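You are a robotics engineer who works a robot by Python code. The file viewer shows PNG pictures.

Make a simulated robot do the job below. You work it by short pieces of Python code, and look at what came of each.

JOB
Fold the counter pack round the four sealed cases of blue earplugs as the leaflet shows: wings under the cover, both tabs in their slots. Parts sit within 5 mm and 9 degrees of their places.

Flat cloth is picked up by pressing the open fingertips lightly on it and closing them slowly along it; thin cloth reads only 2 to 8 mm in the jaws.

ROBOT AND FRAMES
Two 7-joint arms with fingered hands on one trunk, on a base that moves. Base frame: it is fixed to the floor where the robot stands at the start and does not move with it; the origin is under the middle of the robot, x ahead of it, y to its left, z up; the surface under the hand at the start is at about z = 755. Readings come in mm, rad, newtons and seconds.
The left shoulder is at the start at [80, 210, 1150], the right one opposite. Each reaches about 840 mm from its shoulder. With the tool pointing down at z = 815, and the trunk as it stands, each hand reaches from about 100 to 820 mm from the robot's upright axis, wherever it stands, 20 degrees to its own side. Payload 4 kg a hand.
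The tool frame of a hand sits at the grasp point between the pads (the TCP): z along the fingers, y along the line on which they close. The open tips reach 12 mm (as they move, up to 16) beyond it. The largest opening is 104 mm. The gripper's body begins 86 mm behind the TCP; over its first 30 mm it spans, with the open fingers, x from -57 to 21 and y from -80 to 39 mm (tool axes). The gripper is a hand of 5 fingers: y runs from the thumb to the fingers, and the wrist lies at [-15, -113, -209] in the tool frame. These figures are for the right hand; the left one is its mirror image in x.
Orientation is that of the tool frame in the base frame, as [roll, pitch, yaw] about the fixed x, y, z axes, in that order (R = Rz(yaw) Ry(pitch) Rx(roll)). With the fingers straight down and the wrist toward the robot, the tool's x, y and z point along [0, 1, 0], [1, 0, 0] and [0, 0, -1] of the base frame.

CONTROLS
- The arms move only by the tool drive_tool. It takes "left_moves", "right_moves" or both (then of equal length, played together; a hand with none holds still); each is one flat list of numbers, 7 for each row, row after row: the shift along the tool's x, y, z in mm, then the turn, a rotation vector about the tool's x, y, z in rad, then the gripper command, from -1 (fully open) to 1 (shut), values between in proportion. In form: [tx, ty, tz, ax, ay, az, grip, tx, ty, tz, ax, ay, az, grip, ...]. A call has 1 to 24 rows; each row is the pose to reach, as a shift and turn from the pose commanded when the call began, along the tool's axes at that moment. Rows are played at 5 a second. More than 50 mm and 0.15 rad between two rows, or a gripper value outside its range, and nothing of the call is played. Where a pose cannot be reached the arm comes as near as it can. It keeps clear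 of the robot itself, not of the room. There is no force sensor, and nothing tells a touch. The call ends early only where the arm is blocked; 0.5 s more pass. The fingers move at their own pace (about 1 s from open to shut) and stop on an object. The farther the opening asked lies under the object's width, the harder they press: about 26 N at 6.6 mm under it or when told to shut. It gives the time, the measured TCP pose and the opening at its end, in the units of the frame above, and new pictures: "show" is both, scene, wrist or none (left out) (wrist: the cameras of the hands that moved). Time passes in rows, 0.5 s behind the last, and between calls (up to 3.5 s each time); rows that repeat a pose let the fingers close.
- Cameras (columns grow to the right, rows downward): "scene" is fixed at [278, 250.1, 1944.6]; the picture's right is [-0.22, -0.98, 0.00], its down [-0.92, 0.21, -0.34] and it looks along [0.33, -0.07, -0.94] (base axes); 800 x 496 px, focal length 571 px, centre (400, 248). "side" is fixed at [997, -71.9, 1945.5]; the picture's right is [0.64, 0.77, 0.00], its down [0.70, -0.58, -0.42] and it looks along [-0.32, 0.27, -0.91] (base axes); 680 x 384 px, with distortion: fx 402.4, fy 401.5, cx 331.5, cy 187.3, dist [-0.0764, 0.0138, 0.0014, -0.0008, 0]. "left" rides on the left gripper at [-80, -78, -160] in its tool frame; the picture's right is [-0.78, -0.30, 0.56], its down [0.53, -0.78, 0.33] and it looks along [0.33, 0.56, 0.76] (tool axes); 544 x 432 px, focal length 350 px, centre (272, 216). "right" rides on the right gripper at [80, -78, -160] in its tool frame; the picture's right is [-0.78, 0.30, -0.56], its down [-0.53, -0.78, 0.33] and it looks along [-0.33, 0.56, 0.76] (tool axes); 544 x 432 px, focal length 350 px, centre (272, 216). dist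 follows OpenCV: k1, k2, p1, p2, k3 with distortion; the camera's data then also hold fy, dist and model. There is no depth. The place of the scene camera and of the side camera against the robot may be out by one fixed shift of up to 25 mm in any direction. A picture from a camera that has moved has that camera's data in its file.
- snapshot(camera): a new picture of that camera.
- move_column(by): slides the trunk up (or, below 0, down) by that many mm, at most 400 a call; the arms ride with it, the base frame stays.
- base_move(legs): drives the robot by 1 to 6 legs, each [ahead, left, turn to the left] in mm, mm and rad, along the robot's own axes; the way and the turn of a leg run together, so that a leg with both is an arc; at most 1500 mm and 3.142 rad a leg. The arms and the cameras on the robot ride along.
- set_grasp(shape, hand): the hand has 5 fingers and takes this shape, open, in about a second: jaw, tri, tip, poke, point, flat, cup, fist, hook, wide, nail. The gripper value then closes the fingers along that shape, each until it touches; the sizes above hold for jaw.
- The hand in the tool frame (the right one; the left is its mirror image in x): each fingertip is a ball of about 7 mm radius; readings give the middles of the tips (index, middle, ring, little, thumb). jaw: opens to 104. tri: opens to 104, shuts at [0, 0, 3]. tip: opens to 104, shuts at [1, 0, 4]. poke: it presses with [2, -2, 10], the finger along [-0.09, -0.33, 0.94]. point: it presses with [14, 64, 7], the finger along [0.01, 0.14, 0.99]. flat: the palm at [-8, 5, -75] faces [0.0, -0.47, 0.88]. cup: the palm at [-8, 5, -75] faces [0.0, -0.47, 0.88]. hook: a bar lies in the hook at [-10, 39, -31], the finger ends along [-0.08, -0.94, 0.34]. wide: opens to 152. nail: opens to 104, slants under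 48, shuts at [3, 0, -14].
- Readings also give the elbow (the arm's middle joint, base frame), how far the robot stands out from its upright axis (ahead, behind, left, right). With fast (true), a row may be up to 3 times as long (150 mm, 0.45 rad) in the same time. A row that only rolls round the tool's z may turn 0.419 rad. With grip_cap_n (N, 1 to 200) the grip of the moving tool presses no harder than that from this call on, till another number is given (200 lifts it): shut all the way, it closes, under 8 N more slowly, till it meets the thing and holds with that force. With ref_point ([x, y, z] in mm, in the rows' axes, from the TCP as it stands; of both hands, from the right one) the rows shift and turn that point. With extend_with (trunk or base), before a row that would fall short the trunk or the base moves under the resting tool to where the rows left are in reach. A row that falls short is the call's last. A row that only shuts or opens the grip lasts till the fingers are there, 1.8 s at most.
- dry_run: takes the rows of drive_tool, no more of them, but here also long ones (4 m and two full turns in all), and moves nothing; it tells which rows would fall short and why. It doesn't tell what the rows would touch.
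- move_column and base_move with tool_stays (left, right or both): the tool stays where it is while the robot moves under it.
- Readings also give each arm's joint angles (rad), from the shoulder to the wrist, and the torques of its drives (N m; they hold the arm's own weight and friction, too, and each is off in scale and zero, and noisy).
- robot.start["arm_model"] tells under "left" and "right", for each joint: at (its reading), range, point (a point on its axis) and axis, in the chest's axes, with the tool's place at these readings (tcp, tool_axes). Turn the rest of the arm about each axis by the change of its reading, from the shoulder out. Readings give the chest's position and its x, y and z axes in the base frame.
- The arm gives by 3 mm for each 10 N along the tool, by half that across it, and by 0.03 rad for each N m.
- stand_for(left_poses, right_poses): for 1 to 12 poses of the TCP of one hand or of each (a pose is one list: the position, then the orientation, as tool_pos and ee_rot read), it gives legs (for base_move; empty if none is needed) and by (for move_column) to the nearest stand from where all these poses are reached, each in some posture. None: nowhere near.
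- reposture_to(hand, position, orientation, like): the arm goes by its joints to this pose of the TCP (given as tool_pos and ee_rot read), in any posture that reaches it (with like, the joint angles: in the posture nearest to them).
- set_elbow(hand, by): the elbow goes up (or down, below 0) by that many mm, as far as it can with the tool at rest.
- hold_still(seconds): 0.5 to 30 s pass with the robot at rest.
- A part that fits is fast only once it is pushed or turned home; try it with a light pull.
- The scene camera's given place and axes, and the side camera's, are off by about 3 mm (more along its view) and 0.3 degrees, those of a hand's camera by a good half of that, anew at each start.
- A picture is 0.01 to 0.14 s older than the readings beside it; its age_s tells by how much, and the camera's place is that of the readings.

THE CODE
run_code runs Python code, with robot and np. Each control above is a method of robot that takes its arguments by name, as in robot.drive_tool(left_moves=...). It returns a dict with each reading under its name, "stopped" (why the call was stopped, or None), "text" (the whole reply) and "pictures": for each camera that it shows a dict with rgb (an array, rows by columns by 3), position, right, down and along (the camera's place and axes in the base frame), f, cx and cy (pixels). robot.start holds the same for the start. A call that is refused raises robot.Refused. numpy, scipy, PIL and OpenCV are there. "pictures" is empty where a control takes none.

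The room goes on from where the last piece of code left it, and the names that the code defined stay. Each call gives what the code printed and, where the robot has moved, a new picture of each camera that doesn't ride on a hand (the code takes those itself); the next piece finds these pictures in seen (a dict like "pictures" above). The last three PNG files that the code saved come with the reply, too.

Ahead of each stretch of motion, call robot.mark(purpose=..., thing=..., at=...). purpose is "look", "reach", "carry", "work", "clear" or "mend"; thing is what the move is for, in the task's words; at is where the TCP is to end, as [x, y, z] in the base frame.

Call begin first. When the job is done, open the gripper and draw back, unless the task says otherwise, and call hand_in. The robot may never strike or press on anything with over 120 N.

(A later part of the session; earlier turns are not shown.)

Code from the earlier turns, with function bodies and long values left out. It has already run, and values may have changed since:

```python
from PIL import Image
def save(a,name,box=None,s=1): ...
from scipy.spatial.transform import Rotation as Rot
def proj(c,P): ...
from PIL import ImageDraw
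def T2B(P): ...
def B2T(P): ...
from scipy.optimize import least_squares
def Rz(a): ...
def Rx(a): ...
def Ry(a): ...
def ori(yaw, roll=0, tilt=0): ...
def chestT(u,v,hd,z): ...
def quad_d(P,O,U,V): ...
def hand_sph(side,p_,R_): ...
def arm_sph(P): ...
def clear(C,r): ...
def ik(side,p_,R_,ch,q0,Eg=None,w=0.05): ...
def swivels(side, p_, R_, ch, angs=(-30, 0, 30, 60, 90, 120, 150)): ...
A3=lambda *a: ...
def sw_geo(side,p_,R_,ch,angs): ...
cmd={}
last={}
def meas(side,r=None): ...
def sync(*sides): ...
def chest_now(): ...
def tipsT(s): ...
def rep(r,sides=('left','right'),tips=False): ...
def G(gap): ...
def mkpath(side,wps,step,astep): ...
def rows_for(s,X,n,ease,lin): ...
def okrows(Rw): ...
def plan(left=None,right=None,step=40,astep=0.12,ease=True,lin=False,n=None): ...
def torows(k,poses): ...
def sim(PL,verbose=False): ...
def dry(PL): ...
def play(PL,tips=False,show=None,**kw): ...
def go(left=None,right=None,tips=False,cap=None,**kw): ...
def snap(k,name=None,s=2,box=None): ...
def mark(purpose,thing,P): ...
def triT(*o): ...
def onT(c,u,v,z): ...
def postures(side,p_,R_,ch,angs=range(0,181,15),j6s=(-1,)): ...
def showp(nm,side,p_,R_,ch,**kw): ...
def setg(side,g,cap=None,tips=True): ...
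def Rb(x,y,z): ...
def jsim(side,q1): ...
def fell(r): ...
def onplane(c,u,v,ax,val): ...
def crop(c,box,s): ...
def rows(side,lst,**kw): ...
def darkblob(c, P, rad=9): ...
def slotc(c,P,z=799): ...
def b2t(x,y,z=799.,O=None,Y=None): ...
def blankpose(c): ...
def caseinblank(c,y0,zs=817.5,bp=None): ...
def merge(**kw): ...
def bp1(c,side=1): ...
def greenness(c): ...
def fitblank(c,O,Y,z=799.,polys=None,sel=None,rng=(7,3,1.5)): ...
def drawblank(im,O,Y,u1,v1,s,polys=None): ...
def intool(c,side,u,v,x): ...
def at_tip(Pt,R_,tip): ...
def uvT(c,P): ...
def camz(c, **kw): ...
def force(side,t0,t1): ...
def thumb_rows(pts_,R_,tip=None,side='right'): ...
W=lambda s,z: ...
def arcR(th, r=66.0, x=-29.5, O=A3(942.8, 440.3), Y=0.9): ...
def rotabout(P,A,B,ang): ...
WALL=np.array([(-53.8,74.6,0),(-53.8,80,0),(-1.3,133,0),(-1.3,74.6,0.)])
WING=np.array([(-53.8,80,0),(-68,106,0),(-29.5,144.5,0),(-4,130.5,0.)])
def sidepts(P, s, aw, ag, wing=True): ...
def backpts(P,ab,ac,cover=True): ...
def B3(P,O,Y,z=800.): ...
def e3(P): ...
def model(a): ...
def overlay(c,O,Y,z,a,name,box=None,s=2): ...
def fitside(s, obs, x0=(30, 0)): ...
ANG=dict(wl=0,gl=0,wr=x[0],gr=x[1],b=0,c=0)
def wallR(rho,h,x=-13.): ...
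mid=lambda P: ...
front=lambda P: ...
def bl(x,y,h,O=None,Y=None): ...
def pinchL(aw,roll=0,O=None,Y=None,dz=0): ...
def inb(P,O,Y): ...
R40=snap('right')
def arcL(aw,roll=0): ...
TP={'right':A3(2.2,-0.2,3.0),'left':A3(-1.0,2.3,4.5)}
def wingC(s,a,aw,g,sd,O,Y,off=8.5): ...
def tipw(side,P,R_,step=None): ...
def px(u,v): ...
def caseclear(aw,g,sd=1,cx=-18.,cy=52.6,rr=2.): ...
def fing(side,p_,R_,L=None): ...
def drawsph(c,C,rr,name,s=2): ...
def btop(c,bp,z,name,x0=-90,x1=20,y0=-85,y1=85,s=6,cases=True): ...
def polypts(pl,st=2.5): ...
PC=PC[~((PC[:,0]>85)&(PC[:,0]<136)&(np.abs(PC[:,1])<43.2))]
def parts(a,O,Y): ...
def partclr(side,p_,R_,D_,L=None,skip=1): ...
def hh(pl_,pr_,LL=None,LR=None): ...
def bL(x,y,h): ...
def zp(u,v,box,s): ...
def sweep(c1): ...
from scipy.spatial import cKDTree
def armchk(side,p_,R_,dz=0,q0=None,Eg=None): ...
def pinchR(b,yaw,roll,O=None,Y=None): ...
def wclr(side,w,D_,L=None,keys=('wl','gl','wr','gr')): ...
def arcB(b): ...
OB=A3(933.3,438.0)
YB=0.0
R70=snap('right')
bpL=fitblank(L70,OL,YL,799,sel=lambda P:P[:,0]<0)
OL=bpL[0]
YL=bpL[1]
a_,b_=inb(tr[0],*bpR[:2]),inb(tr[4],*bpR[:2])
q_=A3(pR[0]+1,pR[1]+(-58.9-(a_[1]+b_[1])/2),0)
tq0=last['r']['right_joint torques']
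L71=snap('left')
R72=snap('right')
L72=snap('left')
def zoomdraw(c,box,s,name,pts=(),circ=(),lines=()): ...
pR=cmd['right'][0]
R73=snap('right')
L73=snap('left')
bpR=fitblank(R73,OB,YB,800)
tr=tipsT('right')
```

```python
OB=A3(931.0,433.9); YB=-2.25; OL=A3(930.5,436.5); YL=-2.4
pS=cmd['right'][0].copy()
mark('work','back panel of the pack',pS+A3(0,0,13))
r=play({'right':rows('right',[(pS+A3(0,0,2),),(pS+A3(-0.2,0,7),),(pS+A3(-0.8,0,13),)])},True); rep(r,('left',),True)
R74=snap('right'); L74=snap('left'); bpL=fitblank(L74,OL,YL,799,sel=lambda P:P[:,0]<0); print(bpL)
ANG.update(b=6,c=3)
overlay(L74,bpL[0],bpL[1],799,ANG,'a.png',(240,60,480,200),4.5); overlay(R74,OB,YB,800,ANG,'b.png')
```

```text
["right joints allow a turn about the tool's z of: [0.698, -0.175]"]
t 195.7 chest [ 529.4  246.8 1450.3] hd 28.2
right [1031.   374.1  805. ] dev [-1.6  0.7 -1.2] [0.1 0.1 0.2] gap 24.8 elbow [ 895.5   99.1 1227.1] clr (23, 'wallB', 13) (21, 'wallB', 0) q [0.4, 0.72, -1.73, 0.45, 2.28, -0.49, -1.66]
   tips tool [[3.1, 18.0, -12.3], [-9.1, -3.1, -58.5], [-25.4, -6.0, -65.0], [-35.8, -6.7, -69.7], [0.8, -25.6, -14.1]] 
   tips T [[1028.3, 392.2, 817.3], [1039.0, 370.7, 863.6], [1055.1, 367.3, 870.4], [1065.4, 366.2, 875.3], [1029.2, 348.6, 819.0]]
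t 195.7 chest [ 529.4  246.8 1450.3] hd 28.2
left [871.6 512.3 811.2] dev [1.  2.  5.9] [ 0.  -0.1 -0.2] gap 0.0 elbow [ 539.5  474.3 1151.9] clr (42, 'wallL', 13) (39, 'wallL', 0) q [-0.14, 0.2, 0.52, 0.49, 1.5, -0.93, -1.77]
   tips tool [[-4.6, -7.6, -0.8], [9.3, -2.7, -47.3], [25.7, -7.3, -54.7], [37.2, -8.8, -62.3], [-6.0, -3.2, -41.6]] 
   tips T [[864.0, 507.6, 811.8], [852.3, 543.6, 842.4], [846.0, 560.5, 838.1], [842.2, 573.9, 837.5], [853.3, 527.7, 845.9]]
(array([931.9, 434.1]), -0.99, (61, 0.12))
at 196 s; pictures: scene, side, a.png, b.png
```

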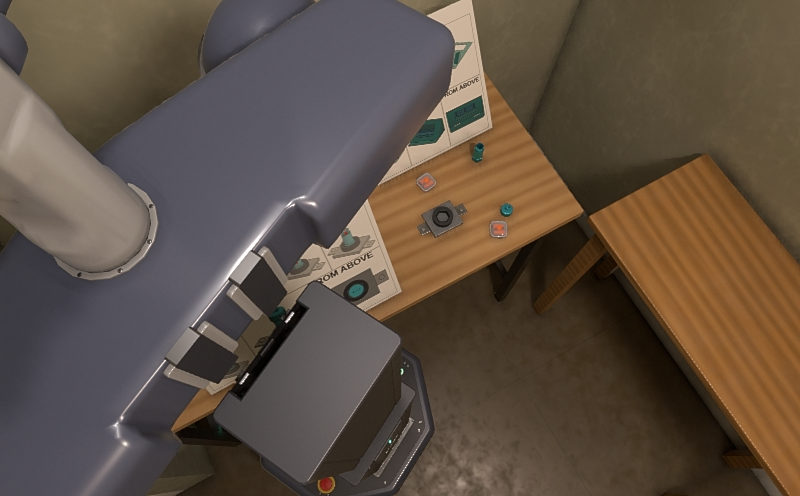

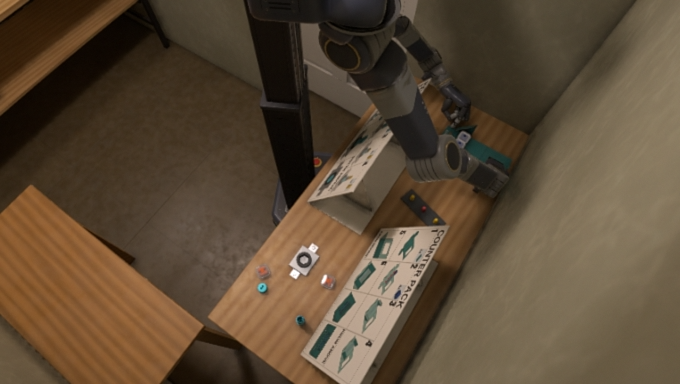

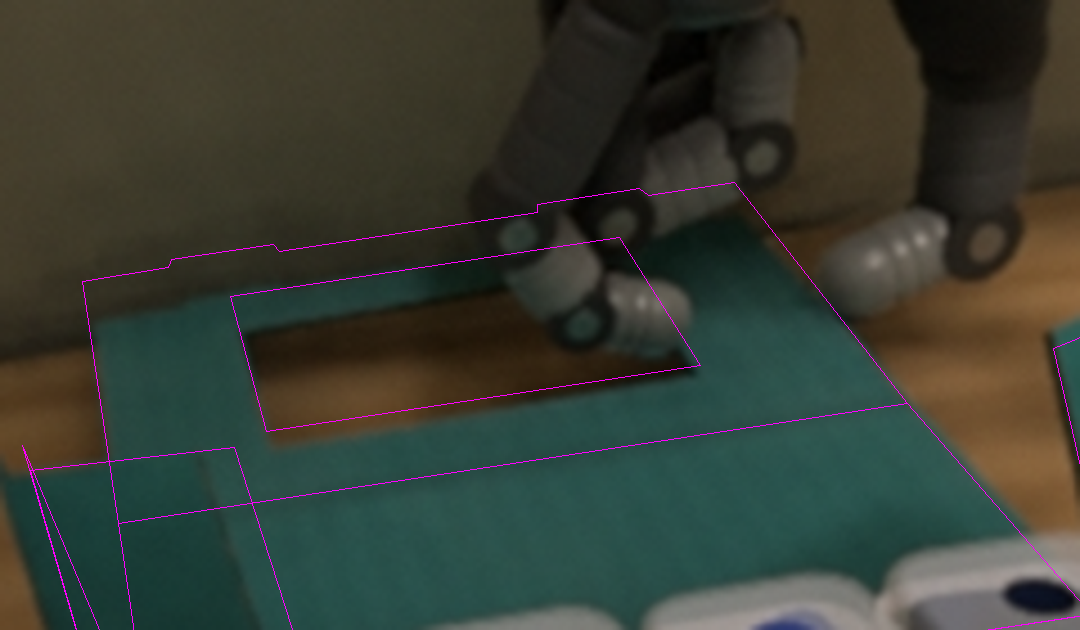

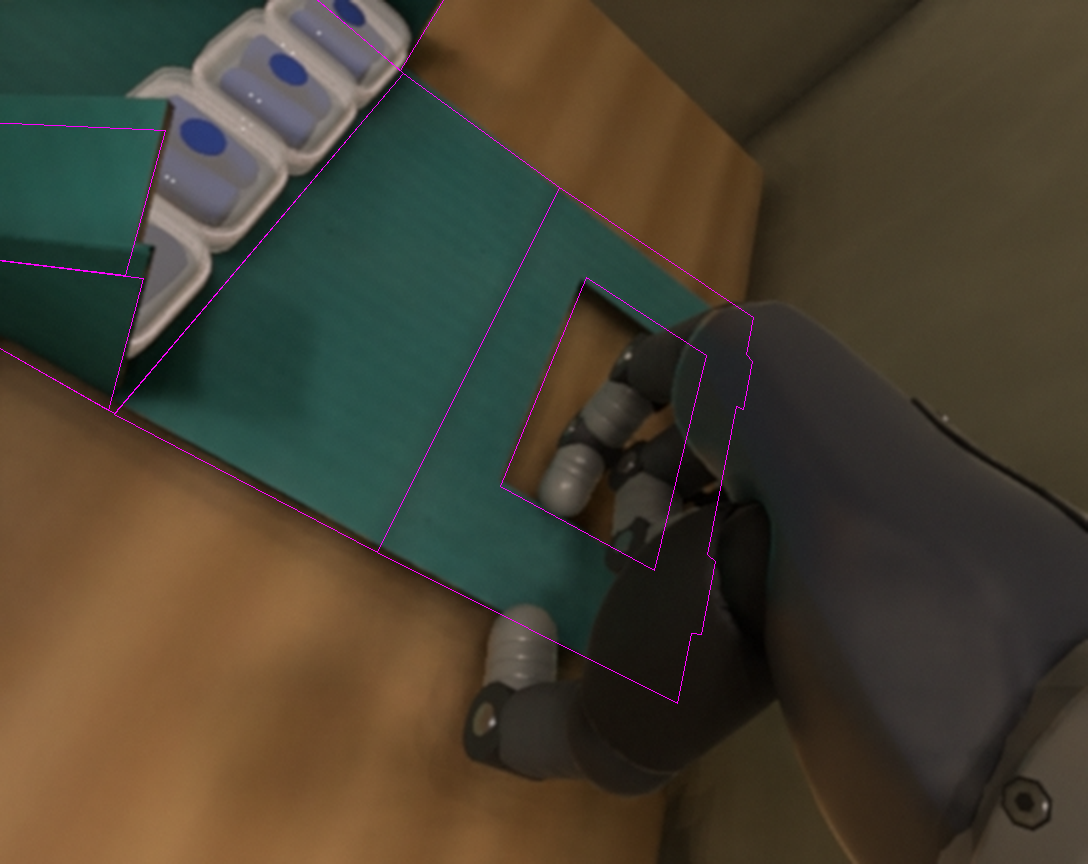

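```python
overlay(L74,OL,YL,799,dict(ANG,b=0,c=0),'a.png',(220,90,544,350),3.3); overlay(L73,OL,YL,799,dict(ANG,b=0,c=0),'b.png',(220,90,544,350),3.3)
print(force('right',tq0,last['r']['right_joint torques']))
```

```text
[ 0.2 -3.5  2.4]
at 196 s; pictures: a.png, b.png
```

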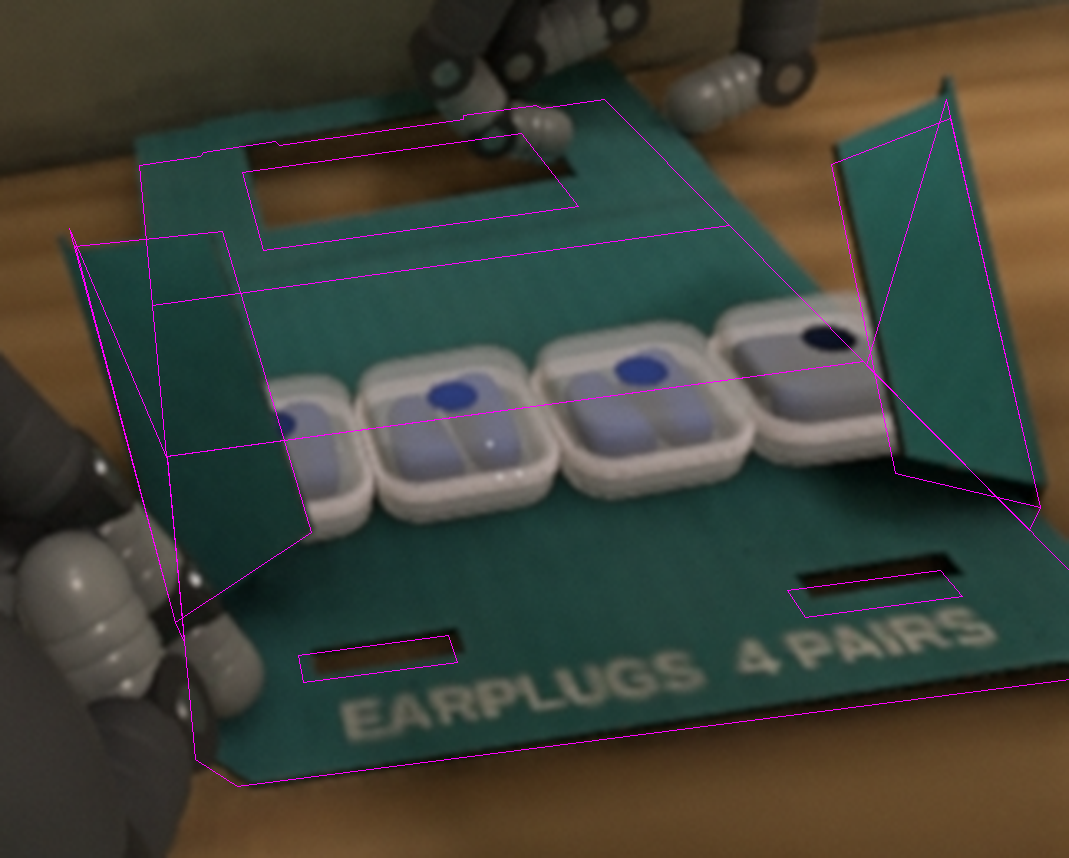

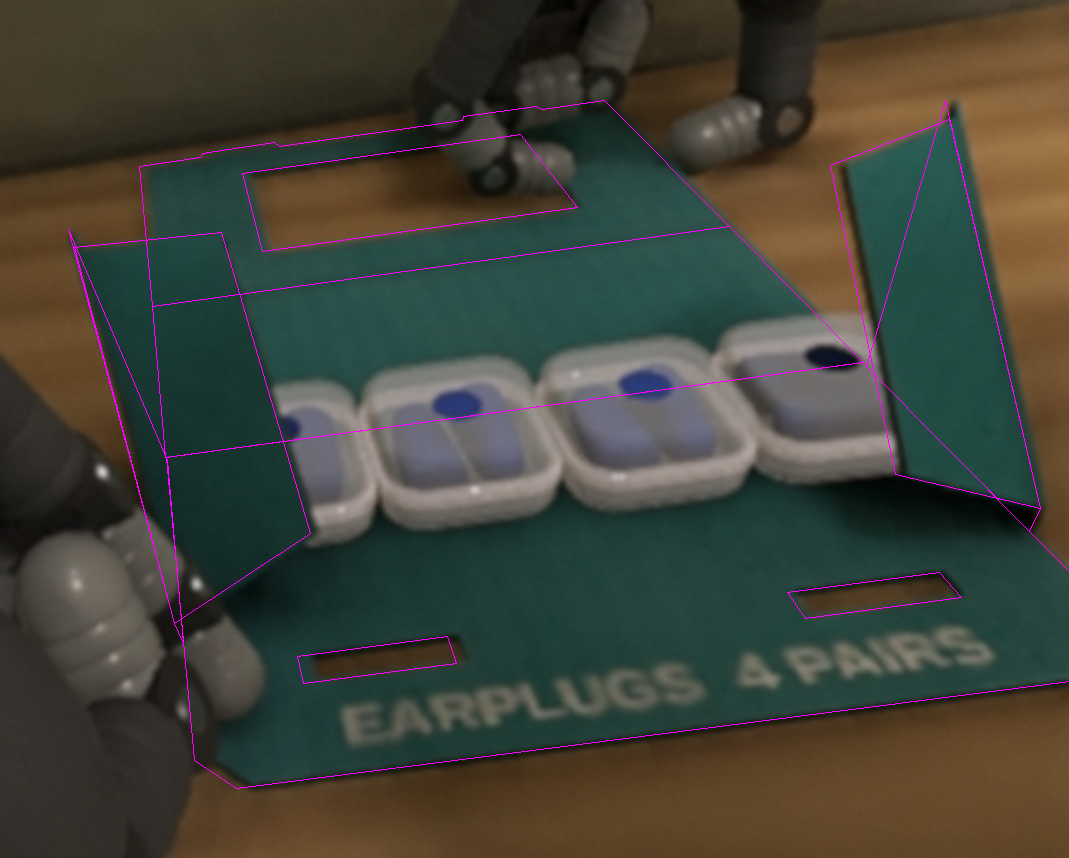

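```python
nM=A3(2,-3.5,-7); pm,Rm=meas('right'); offs=cmd['right'][0]-pm; M0=pm+Rm@nM
g0_=b2t(0,0,799.8,OB,YB); g1_=b2t(0,-10,799.8,OB,YB)
b0=np.degrees(np.arctan2(M0[2]-799.8,inb(M0,OB,YB)[0])); print(b0,inb(M0,OB,YB))
def arcB(b):
    M=rotabout(np.atleast_2d(M0),g0_,g1_,b-b0)[0]; R_=ori(88,1+max(0,b-20)*0.95,-1.8); return (M-R_@nM+offs,R_)
pr=rows('right',[arcB(b) for b in (10,16,23,30)]); print([x[0] for x in pr]); sim({'right':pr})
mark('work','back panel of the pack',arcB(46)[0])
r=play({'right':pr},True); rep(r,('left',),True)
R75=snap('right'); L75=snap('left'); bpL=fitblank(L75,OL,YL,799,sel=lambda P:P[:,0]<0); print(bpL)
ANG.update(b=28,c=5)
overlay(L75,OL,YL,799,ANG,'a.png'); overlay(R75,OB,YB,800,ANG,'b.png')
```

```text
6.922050482773211 [100.2 -59.3]
[array([1031.9,  373.6,  811.7]), array([1029.5,  373.7,  822. ]), array([1025.7,  373.9,  833.7]), array([1021.,  374.,  845.])]
sim right 4 rows arm (23, 'wallB', 13, 0) hand (21, 'wallB', 7, 0) err 0.1 elbow [ 930.1   54.7 1264.8] [0.61, 0.87, -2.16, 0.91, 2.21, -0.1, -1.4]
["right joints allow a turn about the tool's z of: [2.793, -1.222]"]
t 197.0 chest [ 529.1  246.6 1450.7] hd 28.2
right [1020.9  371.9  844.1] dev [-0.1 -2.2 -0.9] [ 0.1 -0.1  0. ] gap 24.9 elbow [ 926.5   50.3 1261.8] clr (70, 'wallB', 13) (43, 'wallB', 7) q [0.64, 0.86, -2.15, 0.92, 2.12, -0.11, -1.34]
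   tips tool [[3.3, 18.2, -11.7], [-8.8, -1.7, -58.1], [-24.9, -4.3, -65.9], [-36.9, -5.9, -70.9], [1.1, -24.1, -15.2]] 
   tips T [[1016.1, 389.9, 855.6], [1018.7, 368.3, 902.7], [1033.0, 364.8, 913.3], [1043.8, 362.6, 920.3], [1016.2, 347.4, 858.0]]
t 197.0 chest [ 529.1  246.6 1450.7] hd 28.2
left [871.5 512.2 811.5] dev [0.9 1.9 6.2] [ 0.  -0.1 -0.2] gap 0.0 elbow [ 539.2  474.  1151. ] clr (42, 'wallL', 13) (39, 'wallL', 0) q [-0.14, 0.2, 0.52, 0.49, 1.5, -0.93, -1.77]
   tips tool [[-4.6, -7.6, -0.8], [9.3, -2.7, -47.3], [25.7, -7.3, -54.7], [37.2, -8.8, -62.3], [-6.0, -3.2, -41.6]] 
   tips T [[864.0, 507.5, 812.1], [852.2, 543.5, 842.7], [845.9, 560.4, 838.4], [842.2, 573.8, 837.8], [853.3, 527.6, 846.2]]
(array([931.1, 435. ]), -1.49, (53, 0.18))
at 197 s; pictures: scene, side, a.png, b.png
```

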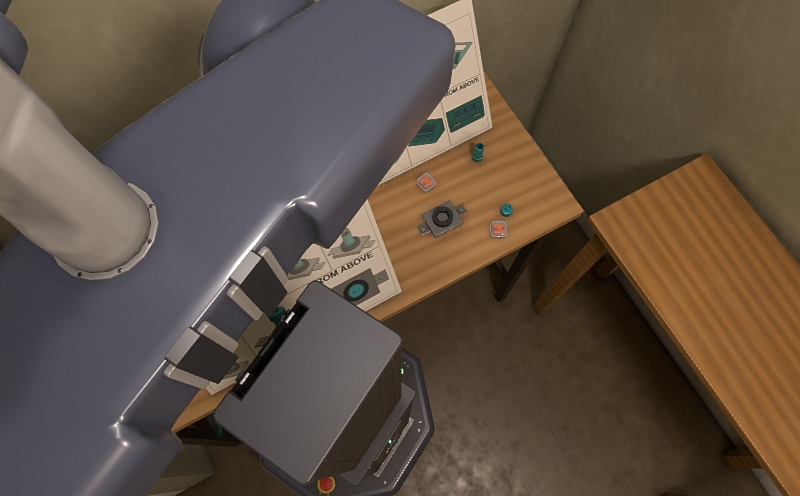

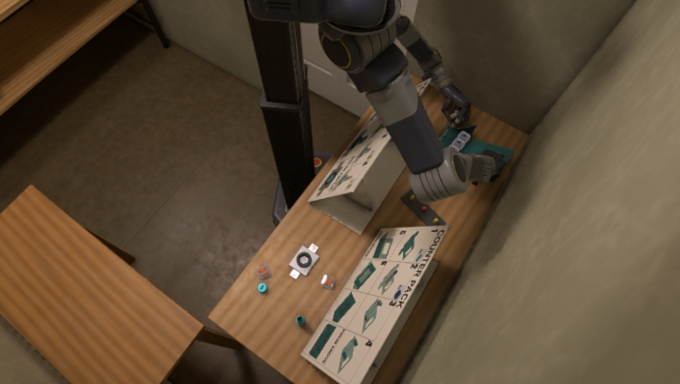

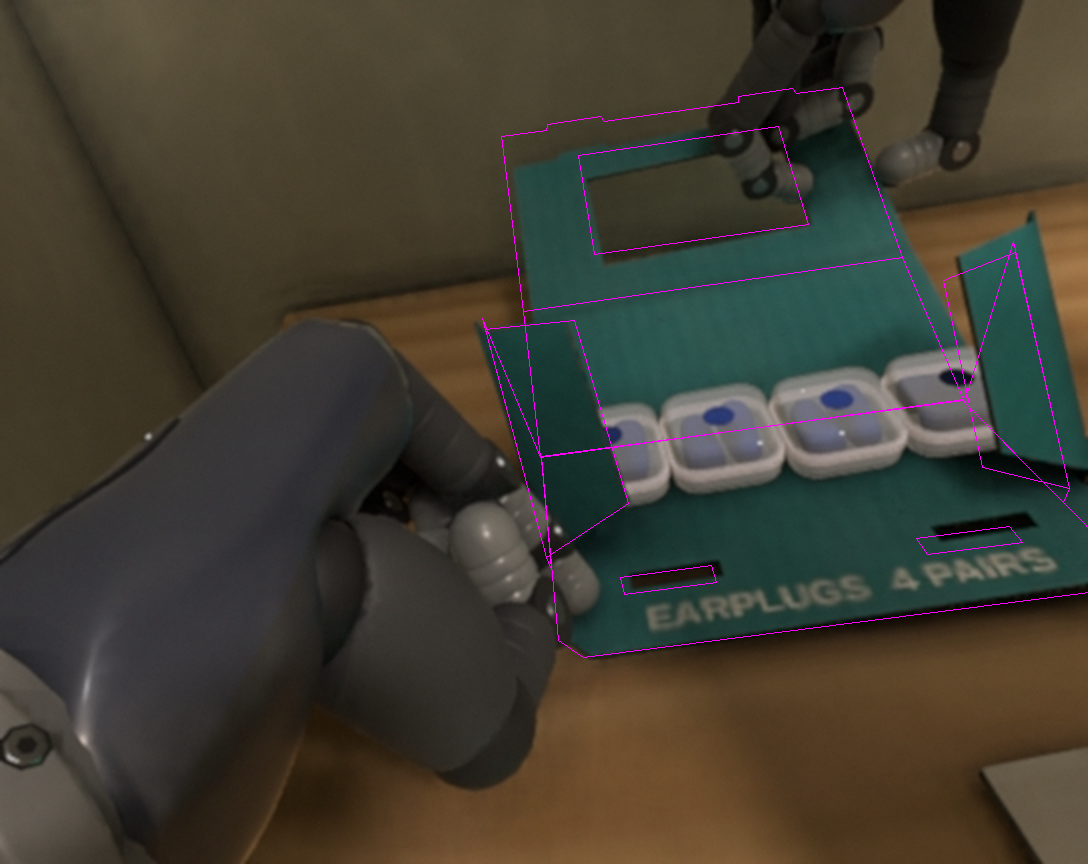

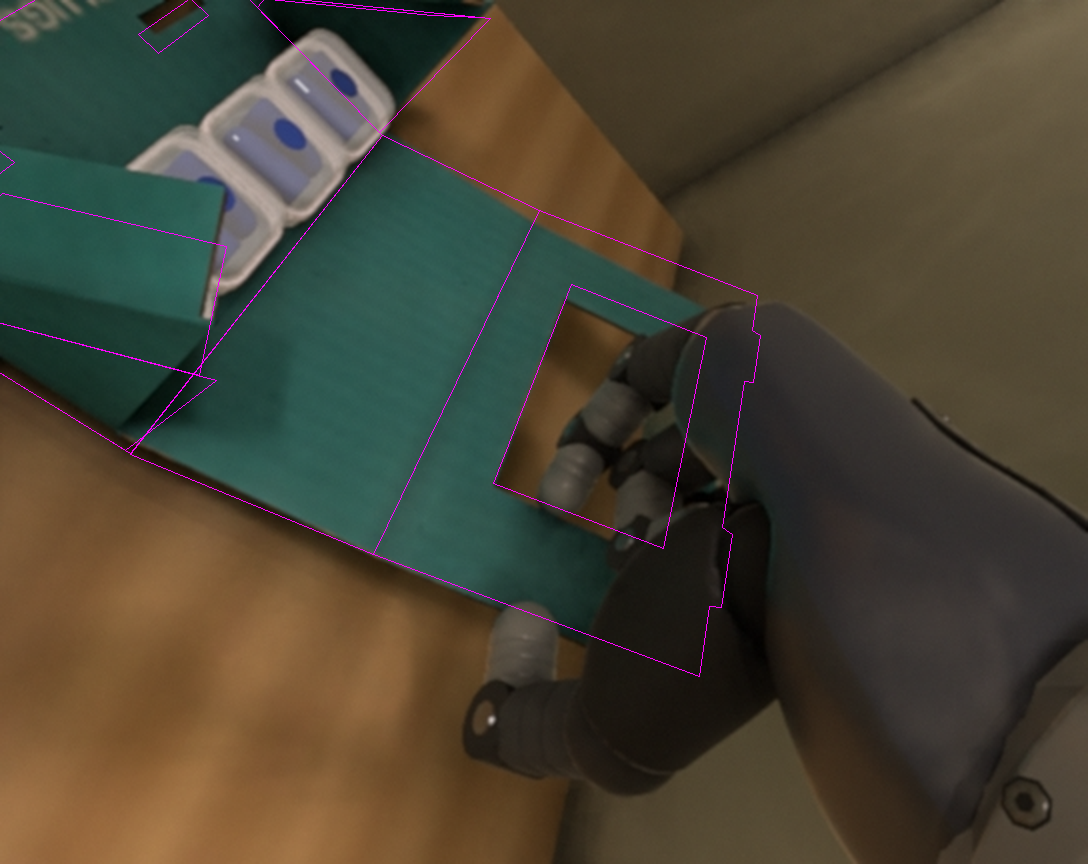

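```python
def pose6(P,x):
    R_=Rz(x[3])@Rot.from_euler('xy',[x[4],x[5]],degrees=True).as_matrix(); return np.atleast_2d(P)@R_.T+x[:3]
KP={'sRfr':lambda a:A3(-66.4,-55.2,0),'sRbr':lambda a:A3(-60.2,-55.2,0),'sRbl':lambda a:A3(-60.2,-29.2,0),'sRfl':lambda a:A3(-66.4,-29.2,0),'sLbr':lambda a:A3(-60.2,29.2,0),'sLfl':lambda a:A3(-66.4,55.2,0),'sLfr':lambda a:A3(-66.4,29.2,0),'sLbl':lambda a:A3(-60.2,55.2,0),
 'rtop':lambda a:sidepts(WALL[2],-1,a['wr'],0,False)[0],'ltop':lambda a:sidepts(WALL[2],1,a['wl'],0,False)[0],'rtip':lambda a:sidepts(WING[2],-1,a['wr'],a['gr'])[0],'ltip':lambda a:sidepts(WING[2],1,a['wl'],a['gl'])[0],
 'rnear':lambda a:sidepts(WING[1],-1,a['wr'],a['gr'])[0],'lnear':lambda a:sidepts(WING[1],1,a['wl'],a['gl'])[0],'hR':lambda a:A3(0,-74.6,0),'hL':lambda a:A3(0,74.6,0)}
for nm,(x_,y_) in {'cL':(152,74.6),'cR':(152,-74.6),'wnL':(85,43.2),'wnR':(85,-43.2),'wfL':(136,43.2),'wfR':(136,-43.2),'tL':(63.5,74.6),'tR':(63.5,-74.6)}.items():
    KP[nm]=(lambda x_,y_:lambda a:backpts(A3(x_,y_,0),a['b'],a['c'])[0])(x_,y_)
def fit6(obs,x0,free=('b','c'),fixed6=(),offL=A3(0.5,2.5,-1)):
    idx=[i for i in range(6) if i not in fixed6]
    def un(z):
        x=np.array(x0,float); x[idx]=z[:len(idx)]; return x,dict(ANG,**dict(zip(free,z[len(idx):])))
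    def f(z):
        x,a=un(z); return np.concatenate([proj(c,T2B(pose6(KP[k](a),x)+(offL if side=='L' else 0)))[0]-A3(*uv) for side,c,k,uv in obs])
    s=least_squares(f,np.r_[np.array(x0,float)[idx],[ANG[k] for k in free]],loss='soft_l1'); x,a=un(s.x)
    return x,a,np.round(np.linalg.norm(s.fun.reshape(-1,2),axis=1),1)
obs=[('L',L75,k,px(*uv)) for k,uv in (('sRbl',(932,527)),('sRfr',(1038,525)),('sLbr',(718,562)),('rtop',(1032,211)),('rtip',(959,257)),('rnear',(1003,453)),('ltop',(476,321)),('cL',(514,167)),('wnL',(604,263)),('wfL',(587,179)))]+[('R',R75,k,px(*uv)) for k,uv in (('hR',(121,427)),('rtip',(224,186)),('rtop',(214,318)),('wnL',(566,301)),('wnR',(495,488)))]
x6,a6,e=fit6(obs,[931,434,800,-2,0,0]); print(x6,a6,e)
print(pose6(np.array([(-85,70,0),(-85,-70,0),(0,74,0),(0,-74,0)]),x6))
```

```text
[927.7 431.5 807.7  -3.9  -4.5  -2.5] {'wl': 79, 'gl': 76, 'wr': 89, 'gr': 75, 'b': np.float64(19.29579905651938), 'c': np.float64(2.2608414252181106)} [0.6 3.2 0.6 2.4 2.5 2.2 0.3 1.  1.6 1.6 3.2 0.8 0.9 0.7 0.7]
[[847.9 506.9 798.5]
 [837.9 367.6 809.4]
 [932.9 505.1 801.9]
 [922.4 357.9 813.4]]
at 197 s; pictures: none, as the robot has not moved
```

```python
OB=A3(929.5,433.0); YB=-3.0; OL=A3(930,435.5); YL=-3.0
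D_=parts(dict(ANG,b=20,c=0),OL,YL)
KT={c:cKDTree(np.vstack([B3(backpts(PC[::2],90,cc),OL,YL,800) for cc in np.arange(0,c+1,5)])) for c in (30,45,60)}
out=[]
for xy in ((-60,10),(-66,10)):
 for yaw in (-60,-50,-40,-30):
  for roll in (-8,0,8,16):
    for tilt in (-14,-22,-30,-36):
        R_=ori(yaw,roll,tilt); w=tipw('left',bL(*xy,8),R_); C,rr=[np.concatenate(x) for x in zip(fing('left',*w[:2]),hand_sph('left',*w[:2]))]
        cl=[round((KT[c].query(C)[0]-rr).min()) for c in (30,45,60)]; hk=clear(*hand_sph('left',*w[:2]))[0]; cw=wclr('left',w,D_)
        if hk>=18 and cw>=8 and cl[1]>=5: out.append((xy,(yaw,roll,tilt),cl,hk,cw,w))
for o in out:
    a=armchk('left',*o[-1][:2]); print(o[:5],float(a[0]),a[1])
```

```text
((-60, 10), (-50, -8, -36), [21, 8, -8], 44, 11) 0.1 (45, 'wallL', 13)
((-66, 10), (-60, -8, -36), [20, 6, -9], 20, 13) 14.1 (29, 'wallL', 13)
((-66, 10), (-50, -8, -30), [20, 6, -10], 39, 15) 0.0 (54, 'wallL', 13)
((-66, 10), (-50, -8, -36), [26, 13, -5], 43, 14) 0.1 (45, 'wallL', 13)
((-66, 10), (-40, 0, -30), [21, 9, -6], 29, 8) 0.0 (58, 'wallL', 13)
((-66, 10), (-40, 0, -36), [27, 15, -1], 36, 9) 0.0 (51, 'wallL', 13)
at 197 s; pictures: none, as the robot has not moved
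```

```python
LM=ori(-48,-6,-36); TP['left']=A3(-2.2,-0.2,3); pL=cmd['left'][0]
pl=plan(left=[(pL+A3(-2,0,10),None,None,7),tipw('left',bL(-86,56,40),ori(-8,22,-22),20),tipw('left',bL(-80,24,42),ori(-36,4,-30),20),tipw('left',bL(-60,8,17),LM,14)])['left']
pr=rows('right',[arcB(b) for b in (25,18,13)])
PL=merge(right=(0,pr),left=(2,pl)); sim(PL)
cw=[wclr('left',a,D_) for a in pl]; cl=[clear(*hand_sph('left',*a[:2])) for a in pl]; print(cw,[c[:2] for c in cl])
if min(cw)>=6 and min(c[0] for c in cl)>=16:
    mark('mend','base of the pack',pl[-1][0])
    r=play(PL,True)
    R76=snap('right'); L76=snap('left'); bpL=fitblank(L76,OL,YL,799,sel=lambda P:P[:,0]<0); print(bpL)
    ANG.update(b=12,c=0)
    overlay(L76,bpL[0],bpL[1],799,ANG,'a.png'); overlay(R76,bpL[0]-A3(0.5,2.5),bpL[1],800,ANG,'b.png')
```

```text
sim right 14 rows arm (24, 'wallB', 13, 2) hand (22, 'wallB', 7, 2) err 0.0 elbow [ 901.5   84.3 1230.4] [0.47, 0.73, -1.78, 0.53, 2.29, -0.48, -1.66]
sim left 14 rows arm (38, 'wallL', 13, 5) hand (36, 'wallL', 0, 6) err 0.0 elbow [ 576.2  494.3 1161.6] [-0.07, 0.33, 0.43, 0.27, 1.32, -1.22, -2.61]
[3, 5, 13, 26, 32, 33, 35, 37, 35, 31, 23, 17] [(41, 'wallL'), (41, 'wallL'), (40, 'wallL'), (37, 'wallL'), (36, 'wallL'), (39, 'wallL'), (41, 'wallL'), (42, 'K'), (42, 'wallL'), (43, 'wallL'), (42, 'K'), (42, 'K')]
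at 197 s; pictures: none, as the robot has not moved
```

```python
pl=plan(left=[(pL+A3(-7,0,10),None,None,8),tipw('left',bL(-88,56,40),ori(-8,22,-22),20),tipw('left',bL(-80,24,42),ori(-36,4,-30),20),tipw('left',bL(-60,8,17),LM,14)])['left']
PL=merge(right=(0,pr),left=(2,pl)); sim(PL)
cw=[wclr('left',a,D_) for a in pl]; cl=[clear(*hand_sph('left',*a[:2])) for a in pl]; print(cw,[c[0] for c in cl])
if min(cw[1:])>=6 and min(c[0] for c in cl)>=16:
    mark('mend','base of the pack',pl[-1][0])
    r=play(PL,True)
    R76=snap('right'); L76=snap('left'); bpL=fitblank(L76,OL,YL,799,sel=lambda P:P[:,0]<0); print(bpL)
    ANG.update(b=12,c=0)
    overlay(L76,bpL[0],bpL[1],799,ANG,'a.png'); overlay(R76,bpL[0]-A3(0.5,2.5),bpL[1],800,ANG,'b.png')
```

```text
sim right 14 rows arm (24, 'wallB', 13, 2) hand (22, 'wallB', 7, 2) err 0.0 elbow [ 901.5   84.3 1230.4] [0.47, 0.73, -1.78, 0.53, 2.29, -0.48, -1.66]
sim left 14 rows arm (38, 'wallL', 13, 5) hand (36, 'wallL', 0, 6) err 0.0 elbow [ 576.2  494.3 1161.6] [-0.07, 0.33, 0.43, 0.27, 1.32, -1.22, -2.61]
[5, 9, 17, 28, 34, 35, 36, 37, 35, 31, 23, 17] [41, 41, 40, 37, 36, 38, 41, 43, 42, 43, 42, 42]
["left joints allow a turn about the tool's z of: [0.698, -1.047]", "right joints allow a turn about the tool's z of: [0.698, -0.349]"]
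t 200.3 chest [ 530.4  248.1 1450. ] hd 28.2
right [1030.3  372.7  815.7] dev [-0.5 -1.  -1.1] [ 0.1 -0.2 -0. ] gap 24.8 elbow [ 896.8   78.2 1229.3] clr (26, 'wallB', 13) (23, 'wallB', 7) q [0.5, 0.72, -1.74, 0.56, 2.21, -0.48, -1.63]
   tips tool [[3.1, 16.9, -13.1], [-8.8, -1.7, -58.1], [-24.9, -4.3, -65.9], [-36.9, -5.9, -70.9], [1.8, -25.0, -13.8]] 
   tips T [[1027.5, 389.2, 829.3], [1037.8, 368.7, 873.9], [1053.6, 365.3, 881.9], [1065.4, 363.1, 887.1], [1027.3, 347.3, 828.6]]
left [869.2 446.7 821.9] dev [-1.6 -2.4  2.2] [-0.2  0.  -0.2] gap 0.0 elbow [ 568.5  488.1 1158.3] clr (50, 'wallL', 13) (40, 'K', 8) q [-0.11, 0.3, 0.44, 0.32, 1.33, -1.22, -2.59]
   tips tool [[-1.7, 0.0, 3.4], [9.3, -2.7, -47.3], [25.7, -7.3, -54.7], [37.2, -8.8, -62.3], [-6.0, -3.2, -41.6]] 
   tips T [[869.5, 444.3, 819.0], [852.1, 472.4, 859.1], [857.7, 489.5, 863.7], [861.3, 501.3, 869.8], [843.8, 459.7, 853.0]]
(array([924.6, 426.1]), -11.79, (5, 0.3))
at 200 s; pictures: scene, side, a.png, b.png
```

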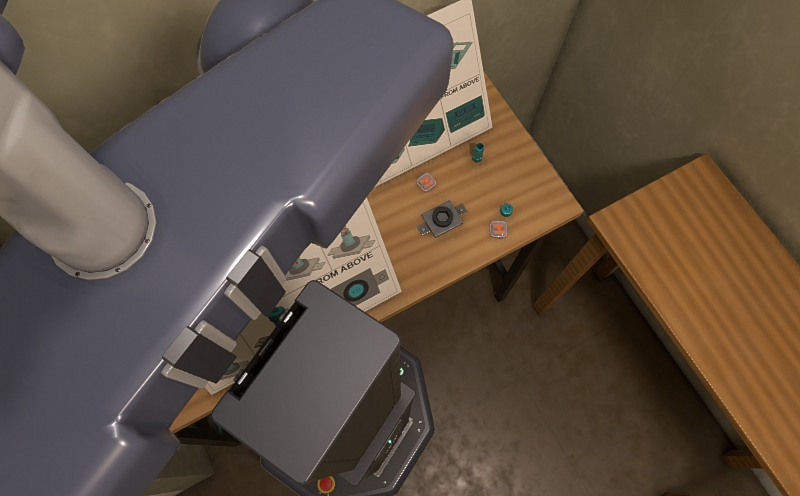

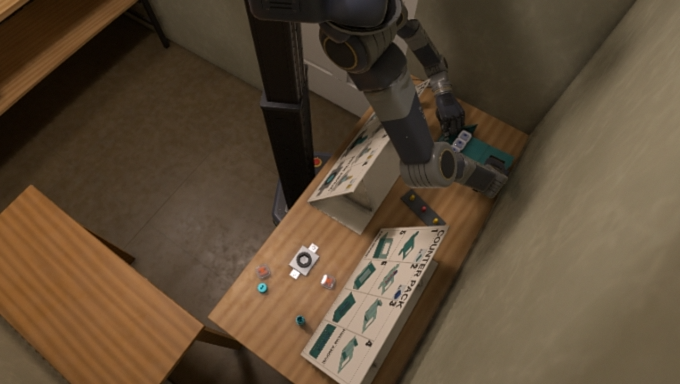

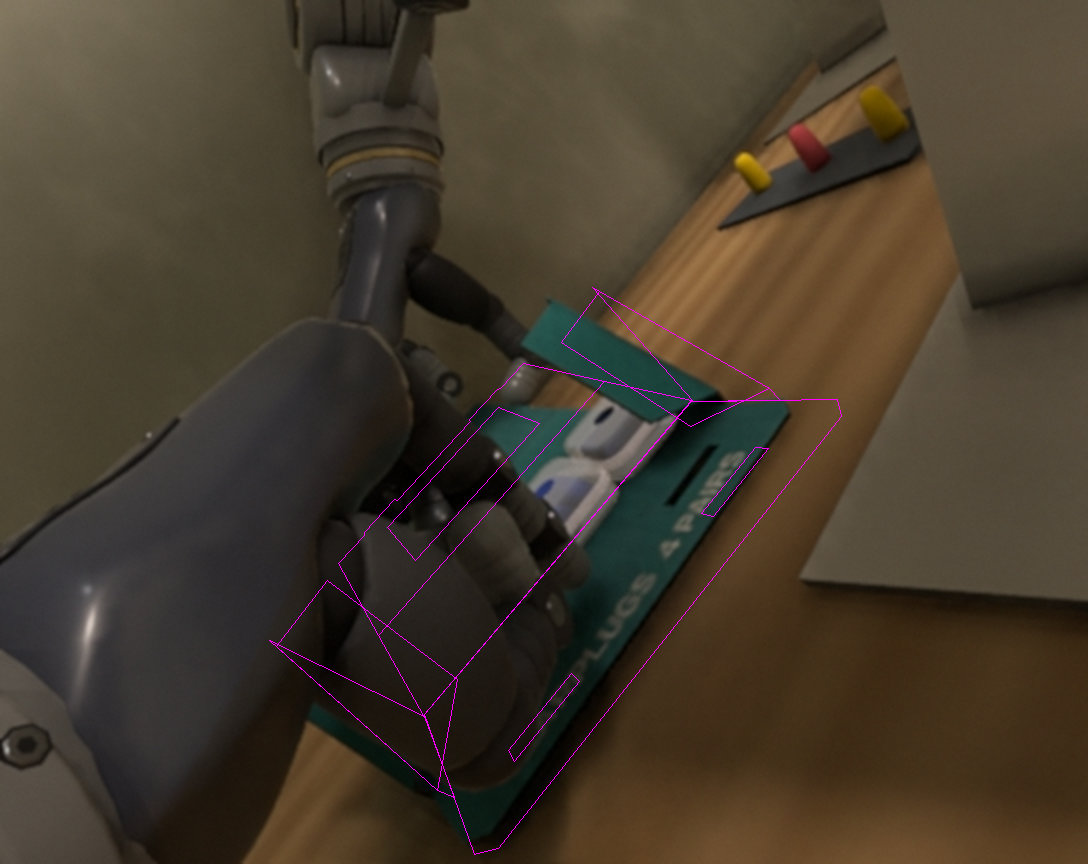

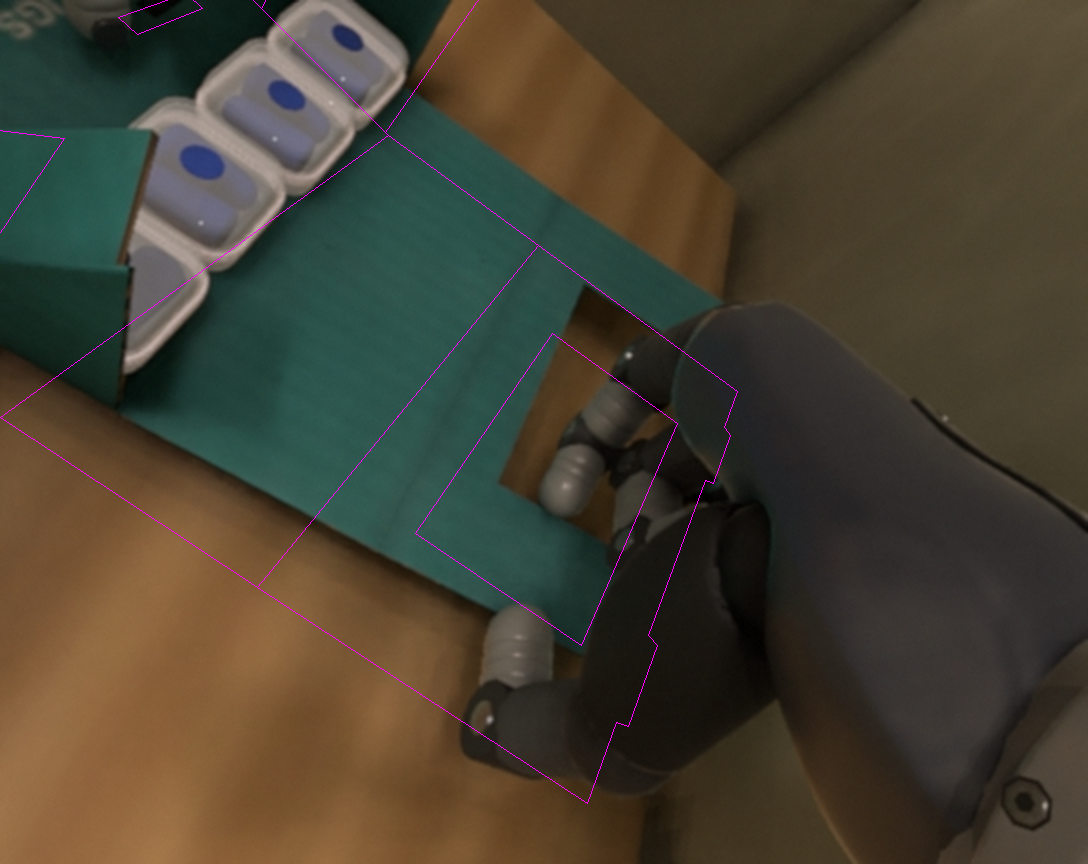

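```python
save(L76,'a.png',(200,130,420,432),3.2)
obs=[('L',L76,k,px(*uv)) for k,uv in (('sRbr',(709,447)),('sRfl',(676,504)),('rtop',(548,298)),('rtip',(523,346)),('rnear',(659,424)))]+[('R',R76,k,px(*uv)) for k,uv in (('hR',(117,406)),('rtip',(152,131)),('rtop',(130,267)),('wnL',(586,284)),('wnR',(500,483)),('tL',(562,191)),('tR',(381,553)))]
x6,a6,e=fit6(obs,[931,434,803,-3,0,0]); print(x6,a6,e)
print(pose6(np.array([(-85,70,0),(-85,-70,0),(0,74,0),(0,-74,0),(-60,8,0)]),x6))
```

```text
[931.  434.7 810.1  -3.2   1.7  -3.6] {'wl': 79, 'gl': 76, 'wr': 89, 'gr': 75, 'b': np.float64(4.891577413745414), 'c': np.float64(-1.8478432034217132)} [2.2 2.  0.4 0.9 3.3 3.9 1.3 0.8 1.2 1.8 0.2 2.7]
[[850.1 509.3 806.8]
 [842.5 369.6 802.7]
 [935.  508.6 812.2]
 [927.  360.8 807.9]
 [871.7 446.1 806.6]]
at 200 s; pictures: a.png
```

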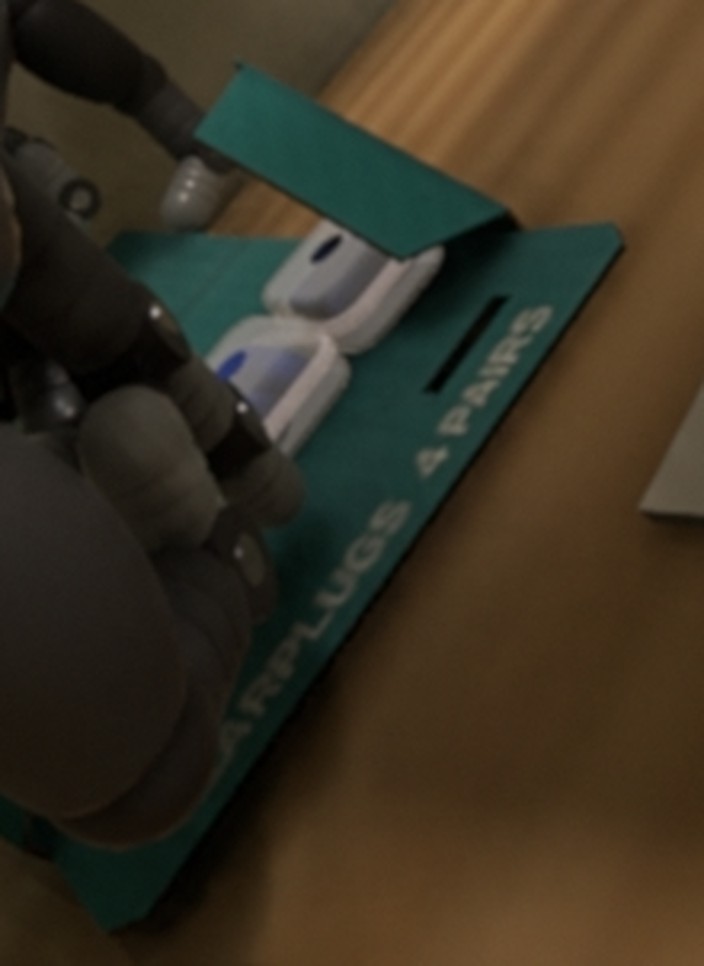

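```python
pL=cmd['left'][0]
mark('work','back panel of the pack',arcB(30)[0])
tq0L=last['r']['left_joint torques']
pl=rows('left',[(pL+A3(1,1,-5),),(pL+A3(2,2,-10),),(pL+A3(2,2,-13.5),)]); sim({'left':pl})
r=play({'left':pl},True); print(force('left',tq0L,last['r']['left_joint torques']))
r=play({'right':rows('right',[arcB(b) for b in (17,24,31)])},True); rep(r,('left',),True)
R77=snap('right'); L77=snap('left'); bpL=fitblank(L77,A3(931,436),-3,799,sel=lambda P:P[:,0]<0); print(bpL)
ANG.update(b=31,c=0)
overlay(L77,bpL[0],bpL[1],799,ANG,'a.png'); overlay(R77,bpL[0]-A3(1.5,1.5),bpL[1],800,ANG,'b.png')
```

```text
sim left 3 rows arm (47, 'wallL', 13, 1) hand (44, 'K', 8, 0) err 1.9 elbow [ 598.8  518.6 1170.3] [0.04, 0.44, 0.41, 0.03, 1.28, -1.19, -2.74]
["left joints allow a turn about the tool's z of: [0.0, -1.047]"]
t 201.4 chest [ 529.7  247.8 1450.1] hd 28.2
left [872.3 451.3 809.1] dev [-0.4  0.2  2.9] [-0.3 -0.1 -0. ] gap 0.0 elbow [ 594.8  520.6 1171.2] clr (47, 'wallL', 13) (44, 'wallL', 0) q [0.04, 0.44, 0.42, 0.03, 1.27, -1.2, -2.75]
   tips tool [[-2.0, 2.3, 3.5], [9.3, -2.7, -47.3], [25.7, -7.3, -54.7], [37.2, -8.8, -62.3], [-6.0, -3.2, -41.6]] 
   tips T [[873.8, 447.3, 807.5], [855.1, 477.0, 846.2], [860.6, 494.1, 850.8], [864.2, 506.0, 856.9], [846.8, 464.3, 840.1]]
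[-4.8  0.5  7.4]
["right joints allow a turn about the tool's z of: [2.793, -1.396]"]
t 202.5 chest [ 529.4  247.9 1449.8] hd 28.2
right [1017.9  372.8  846.9] dev [-2.3 -1.3  0.3] [ 0.3 -0.   0.1] gap 19.7 elbow [ 929.6   51.3 1269. ] clr (76, 'wallB', 13) (47, 'wallB', 7) q [0.63, 0.88, -2.2, 0.95, 2.11, -0.06, -1.3]
   tips tool [[3.8, 9.9, -16.3], [-8.8, -1.7, -58.1], [-24.9, -4.3, -65.9], [-36.9, -5.9, -70.9], [0.8, -21.1, -15.2]] 
   tips T [[1011.3, 382.3, 862.5], [1014.9, 369.0, 905.5], [1029.0, 365.6, 916.2], [1039.7, 363.3, 923.5], [1013.4, 351.3, 860.9]]
t 202.5 chest [ 529.4  247.9 1449.8] hd 28.2
left [872.8 451.7 809.1] dev [0.1 0.6 2.9] [-0.4 -0.2  0. ] gap 0.0 elbow [ 594.8  520.6 1171.2] clr (46, 'wallL', 13) (44, 'wallL', 0) q [0.04, 0.44, 0.42, 0.03, 1.27, -1.2, -2.74]
   tips tool [[-2.6, 1.2, 2.7], [9.3, -2.7, -47.3], [25.7, -7.3, -54.7], [37.2, -8.8, -62.3], [-6.0, -3.2, -41.6]] 
   tips T [[872.9, 448.2, 807.4], [855.6, 477.4, 846.1], [861.0, 494.6, 850.7], [864.7, 506.5, 856.8], [847.3, 464.7, 840.0]]
(array([936.2, 436. ]), -3.2, (48, 0.19))
at 203 s; pictures: scene, side, a.png, b.png
```

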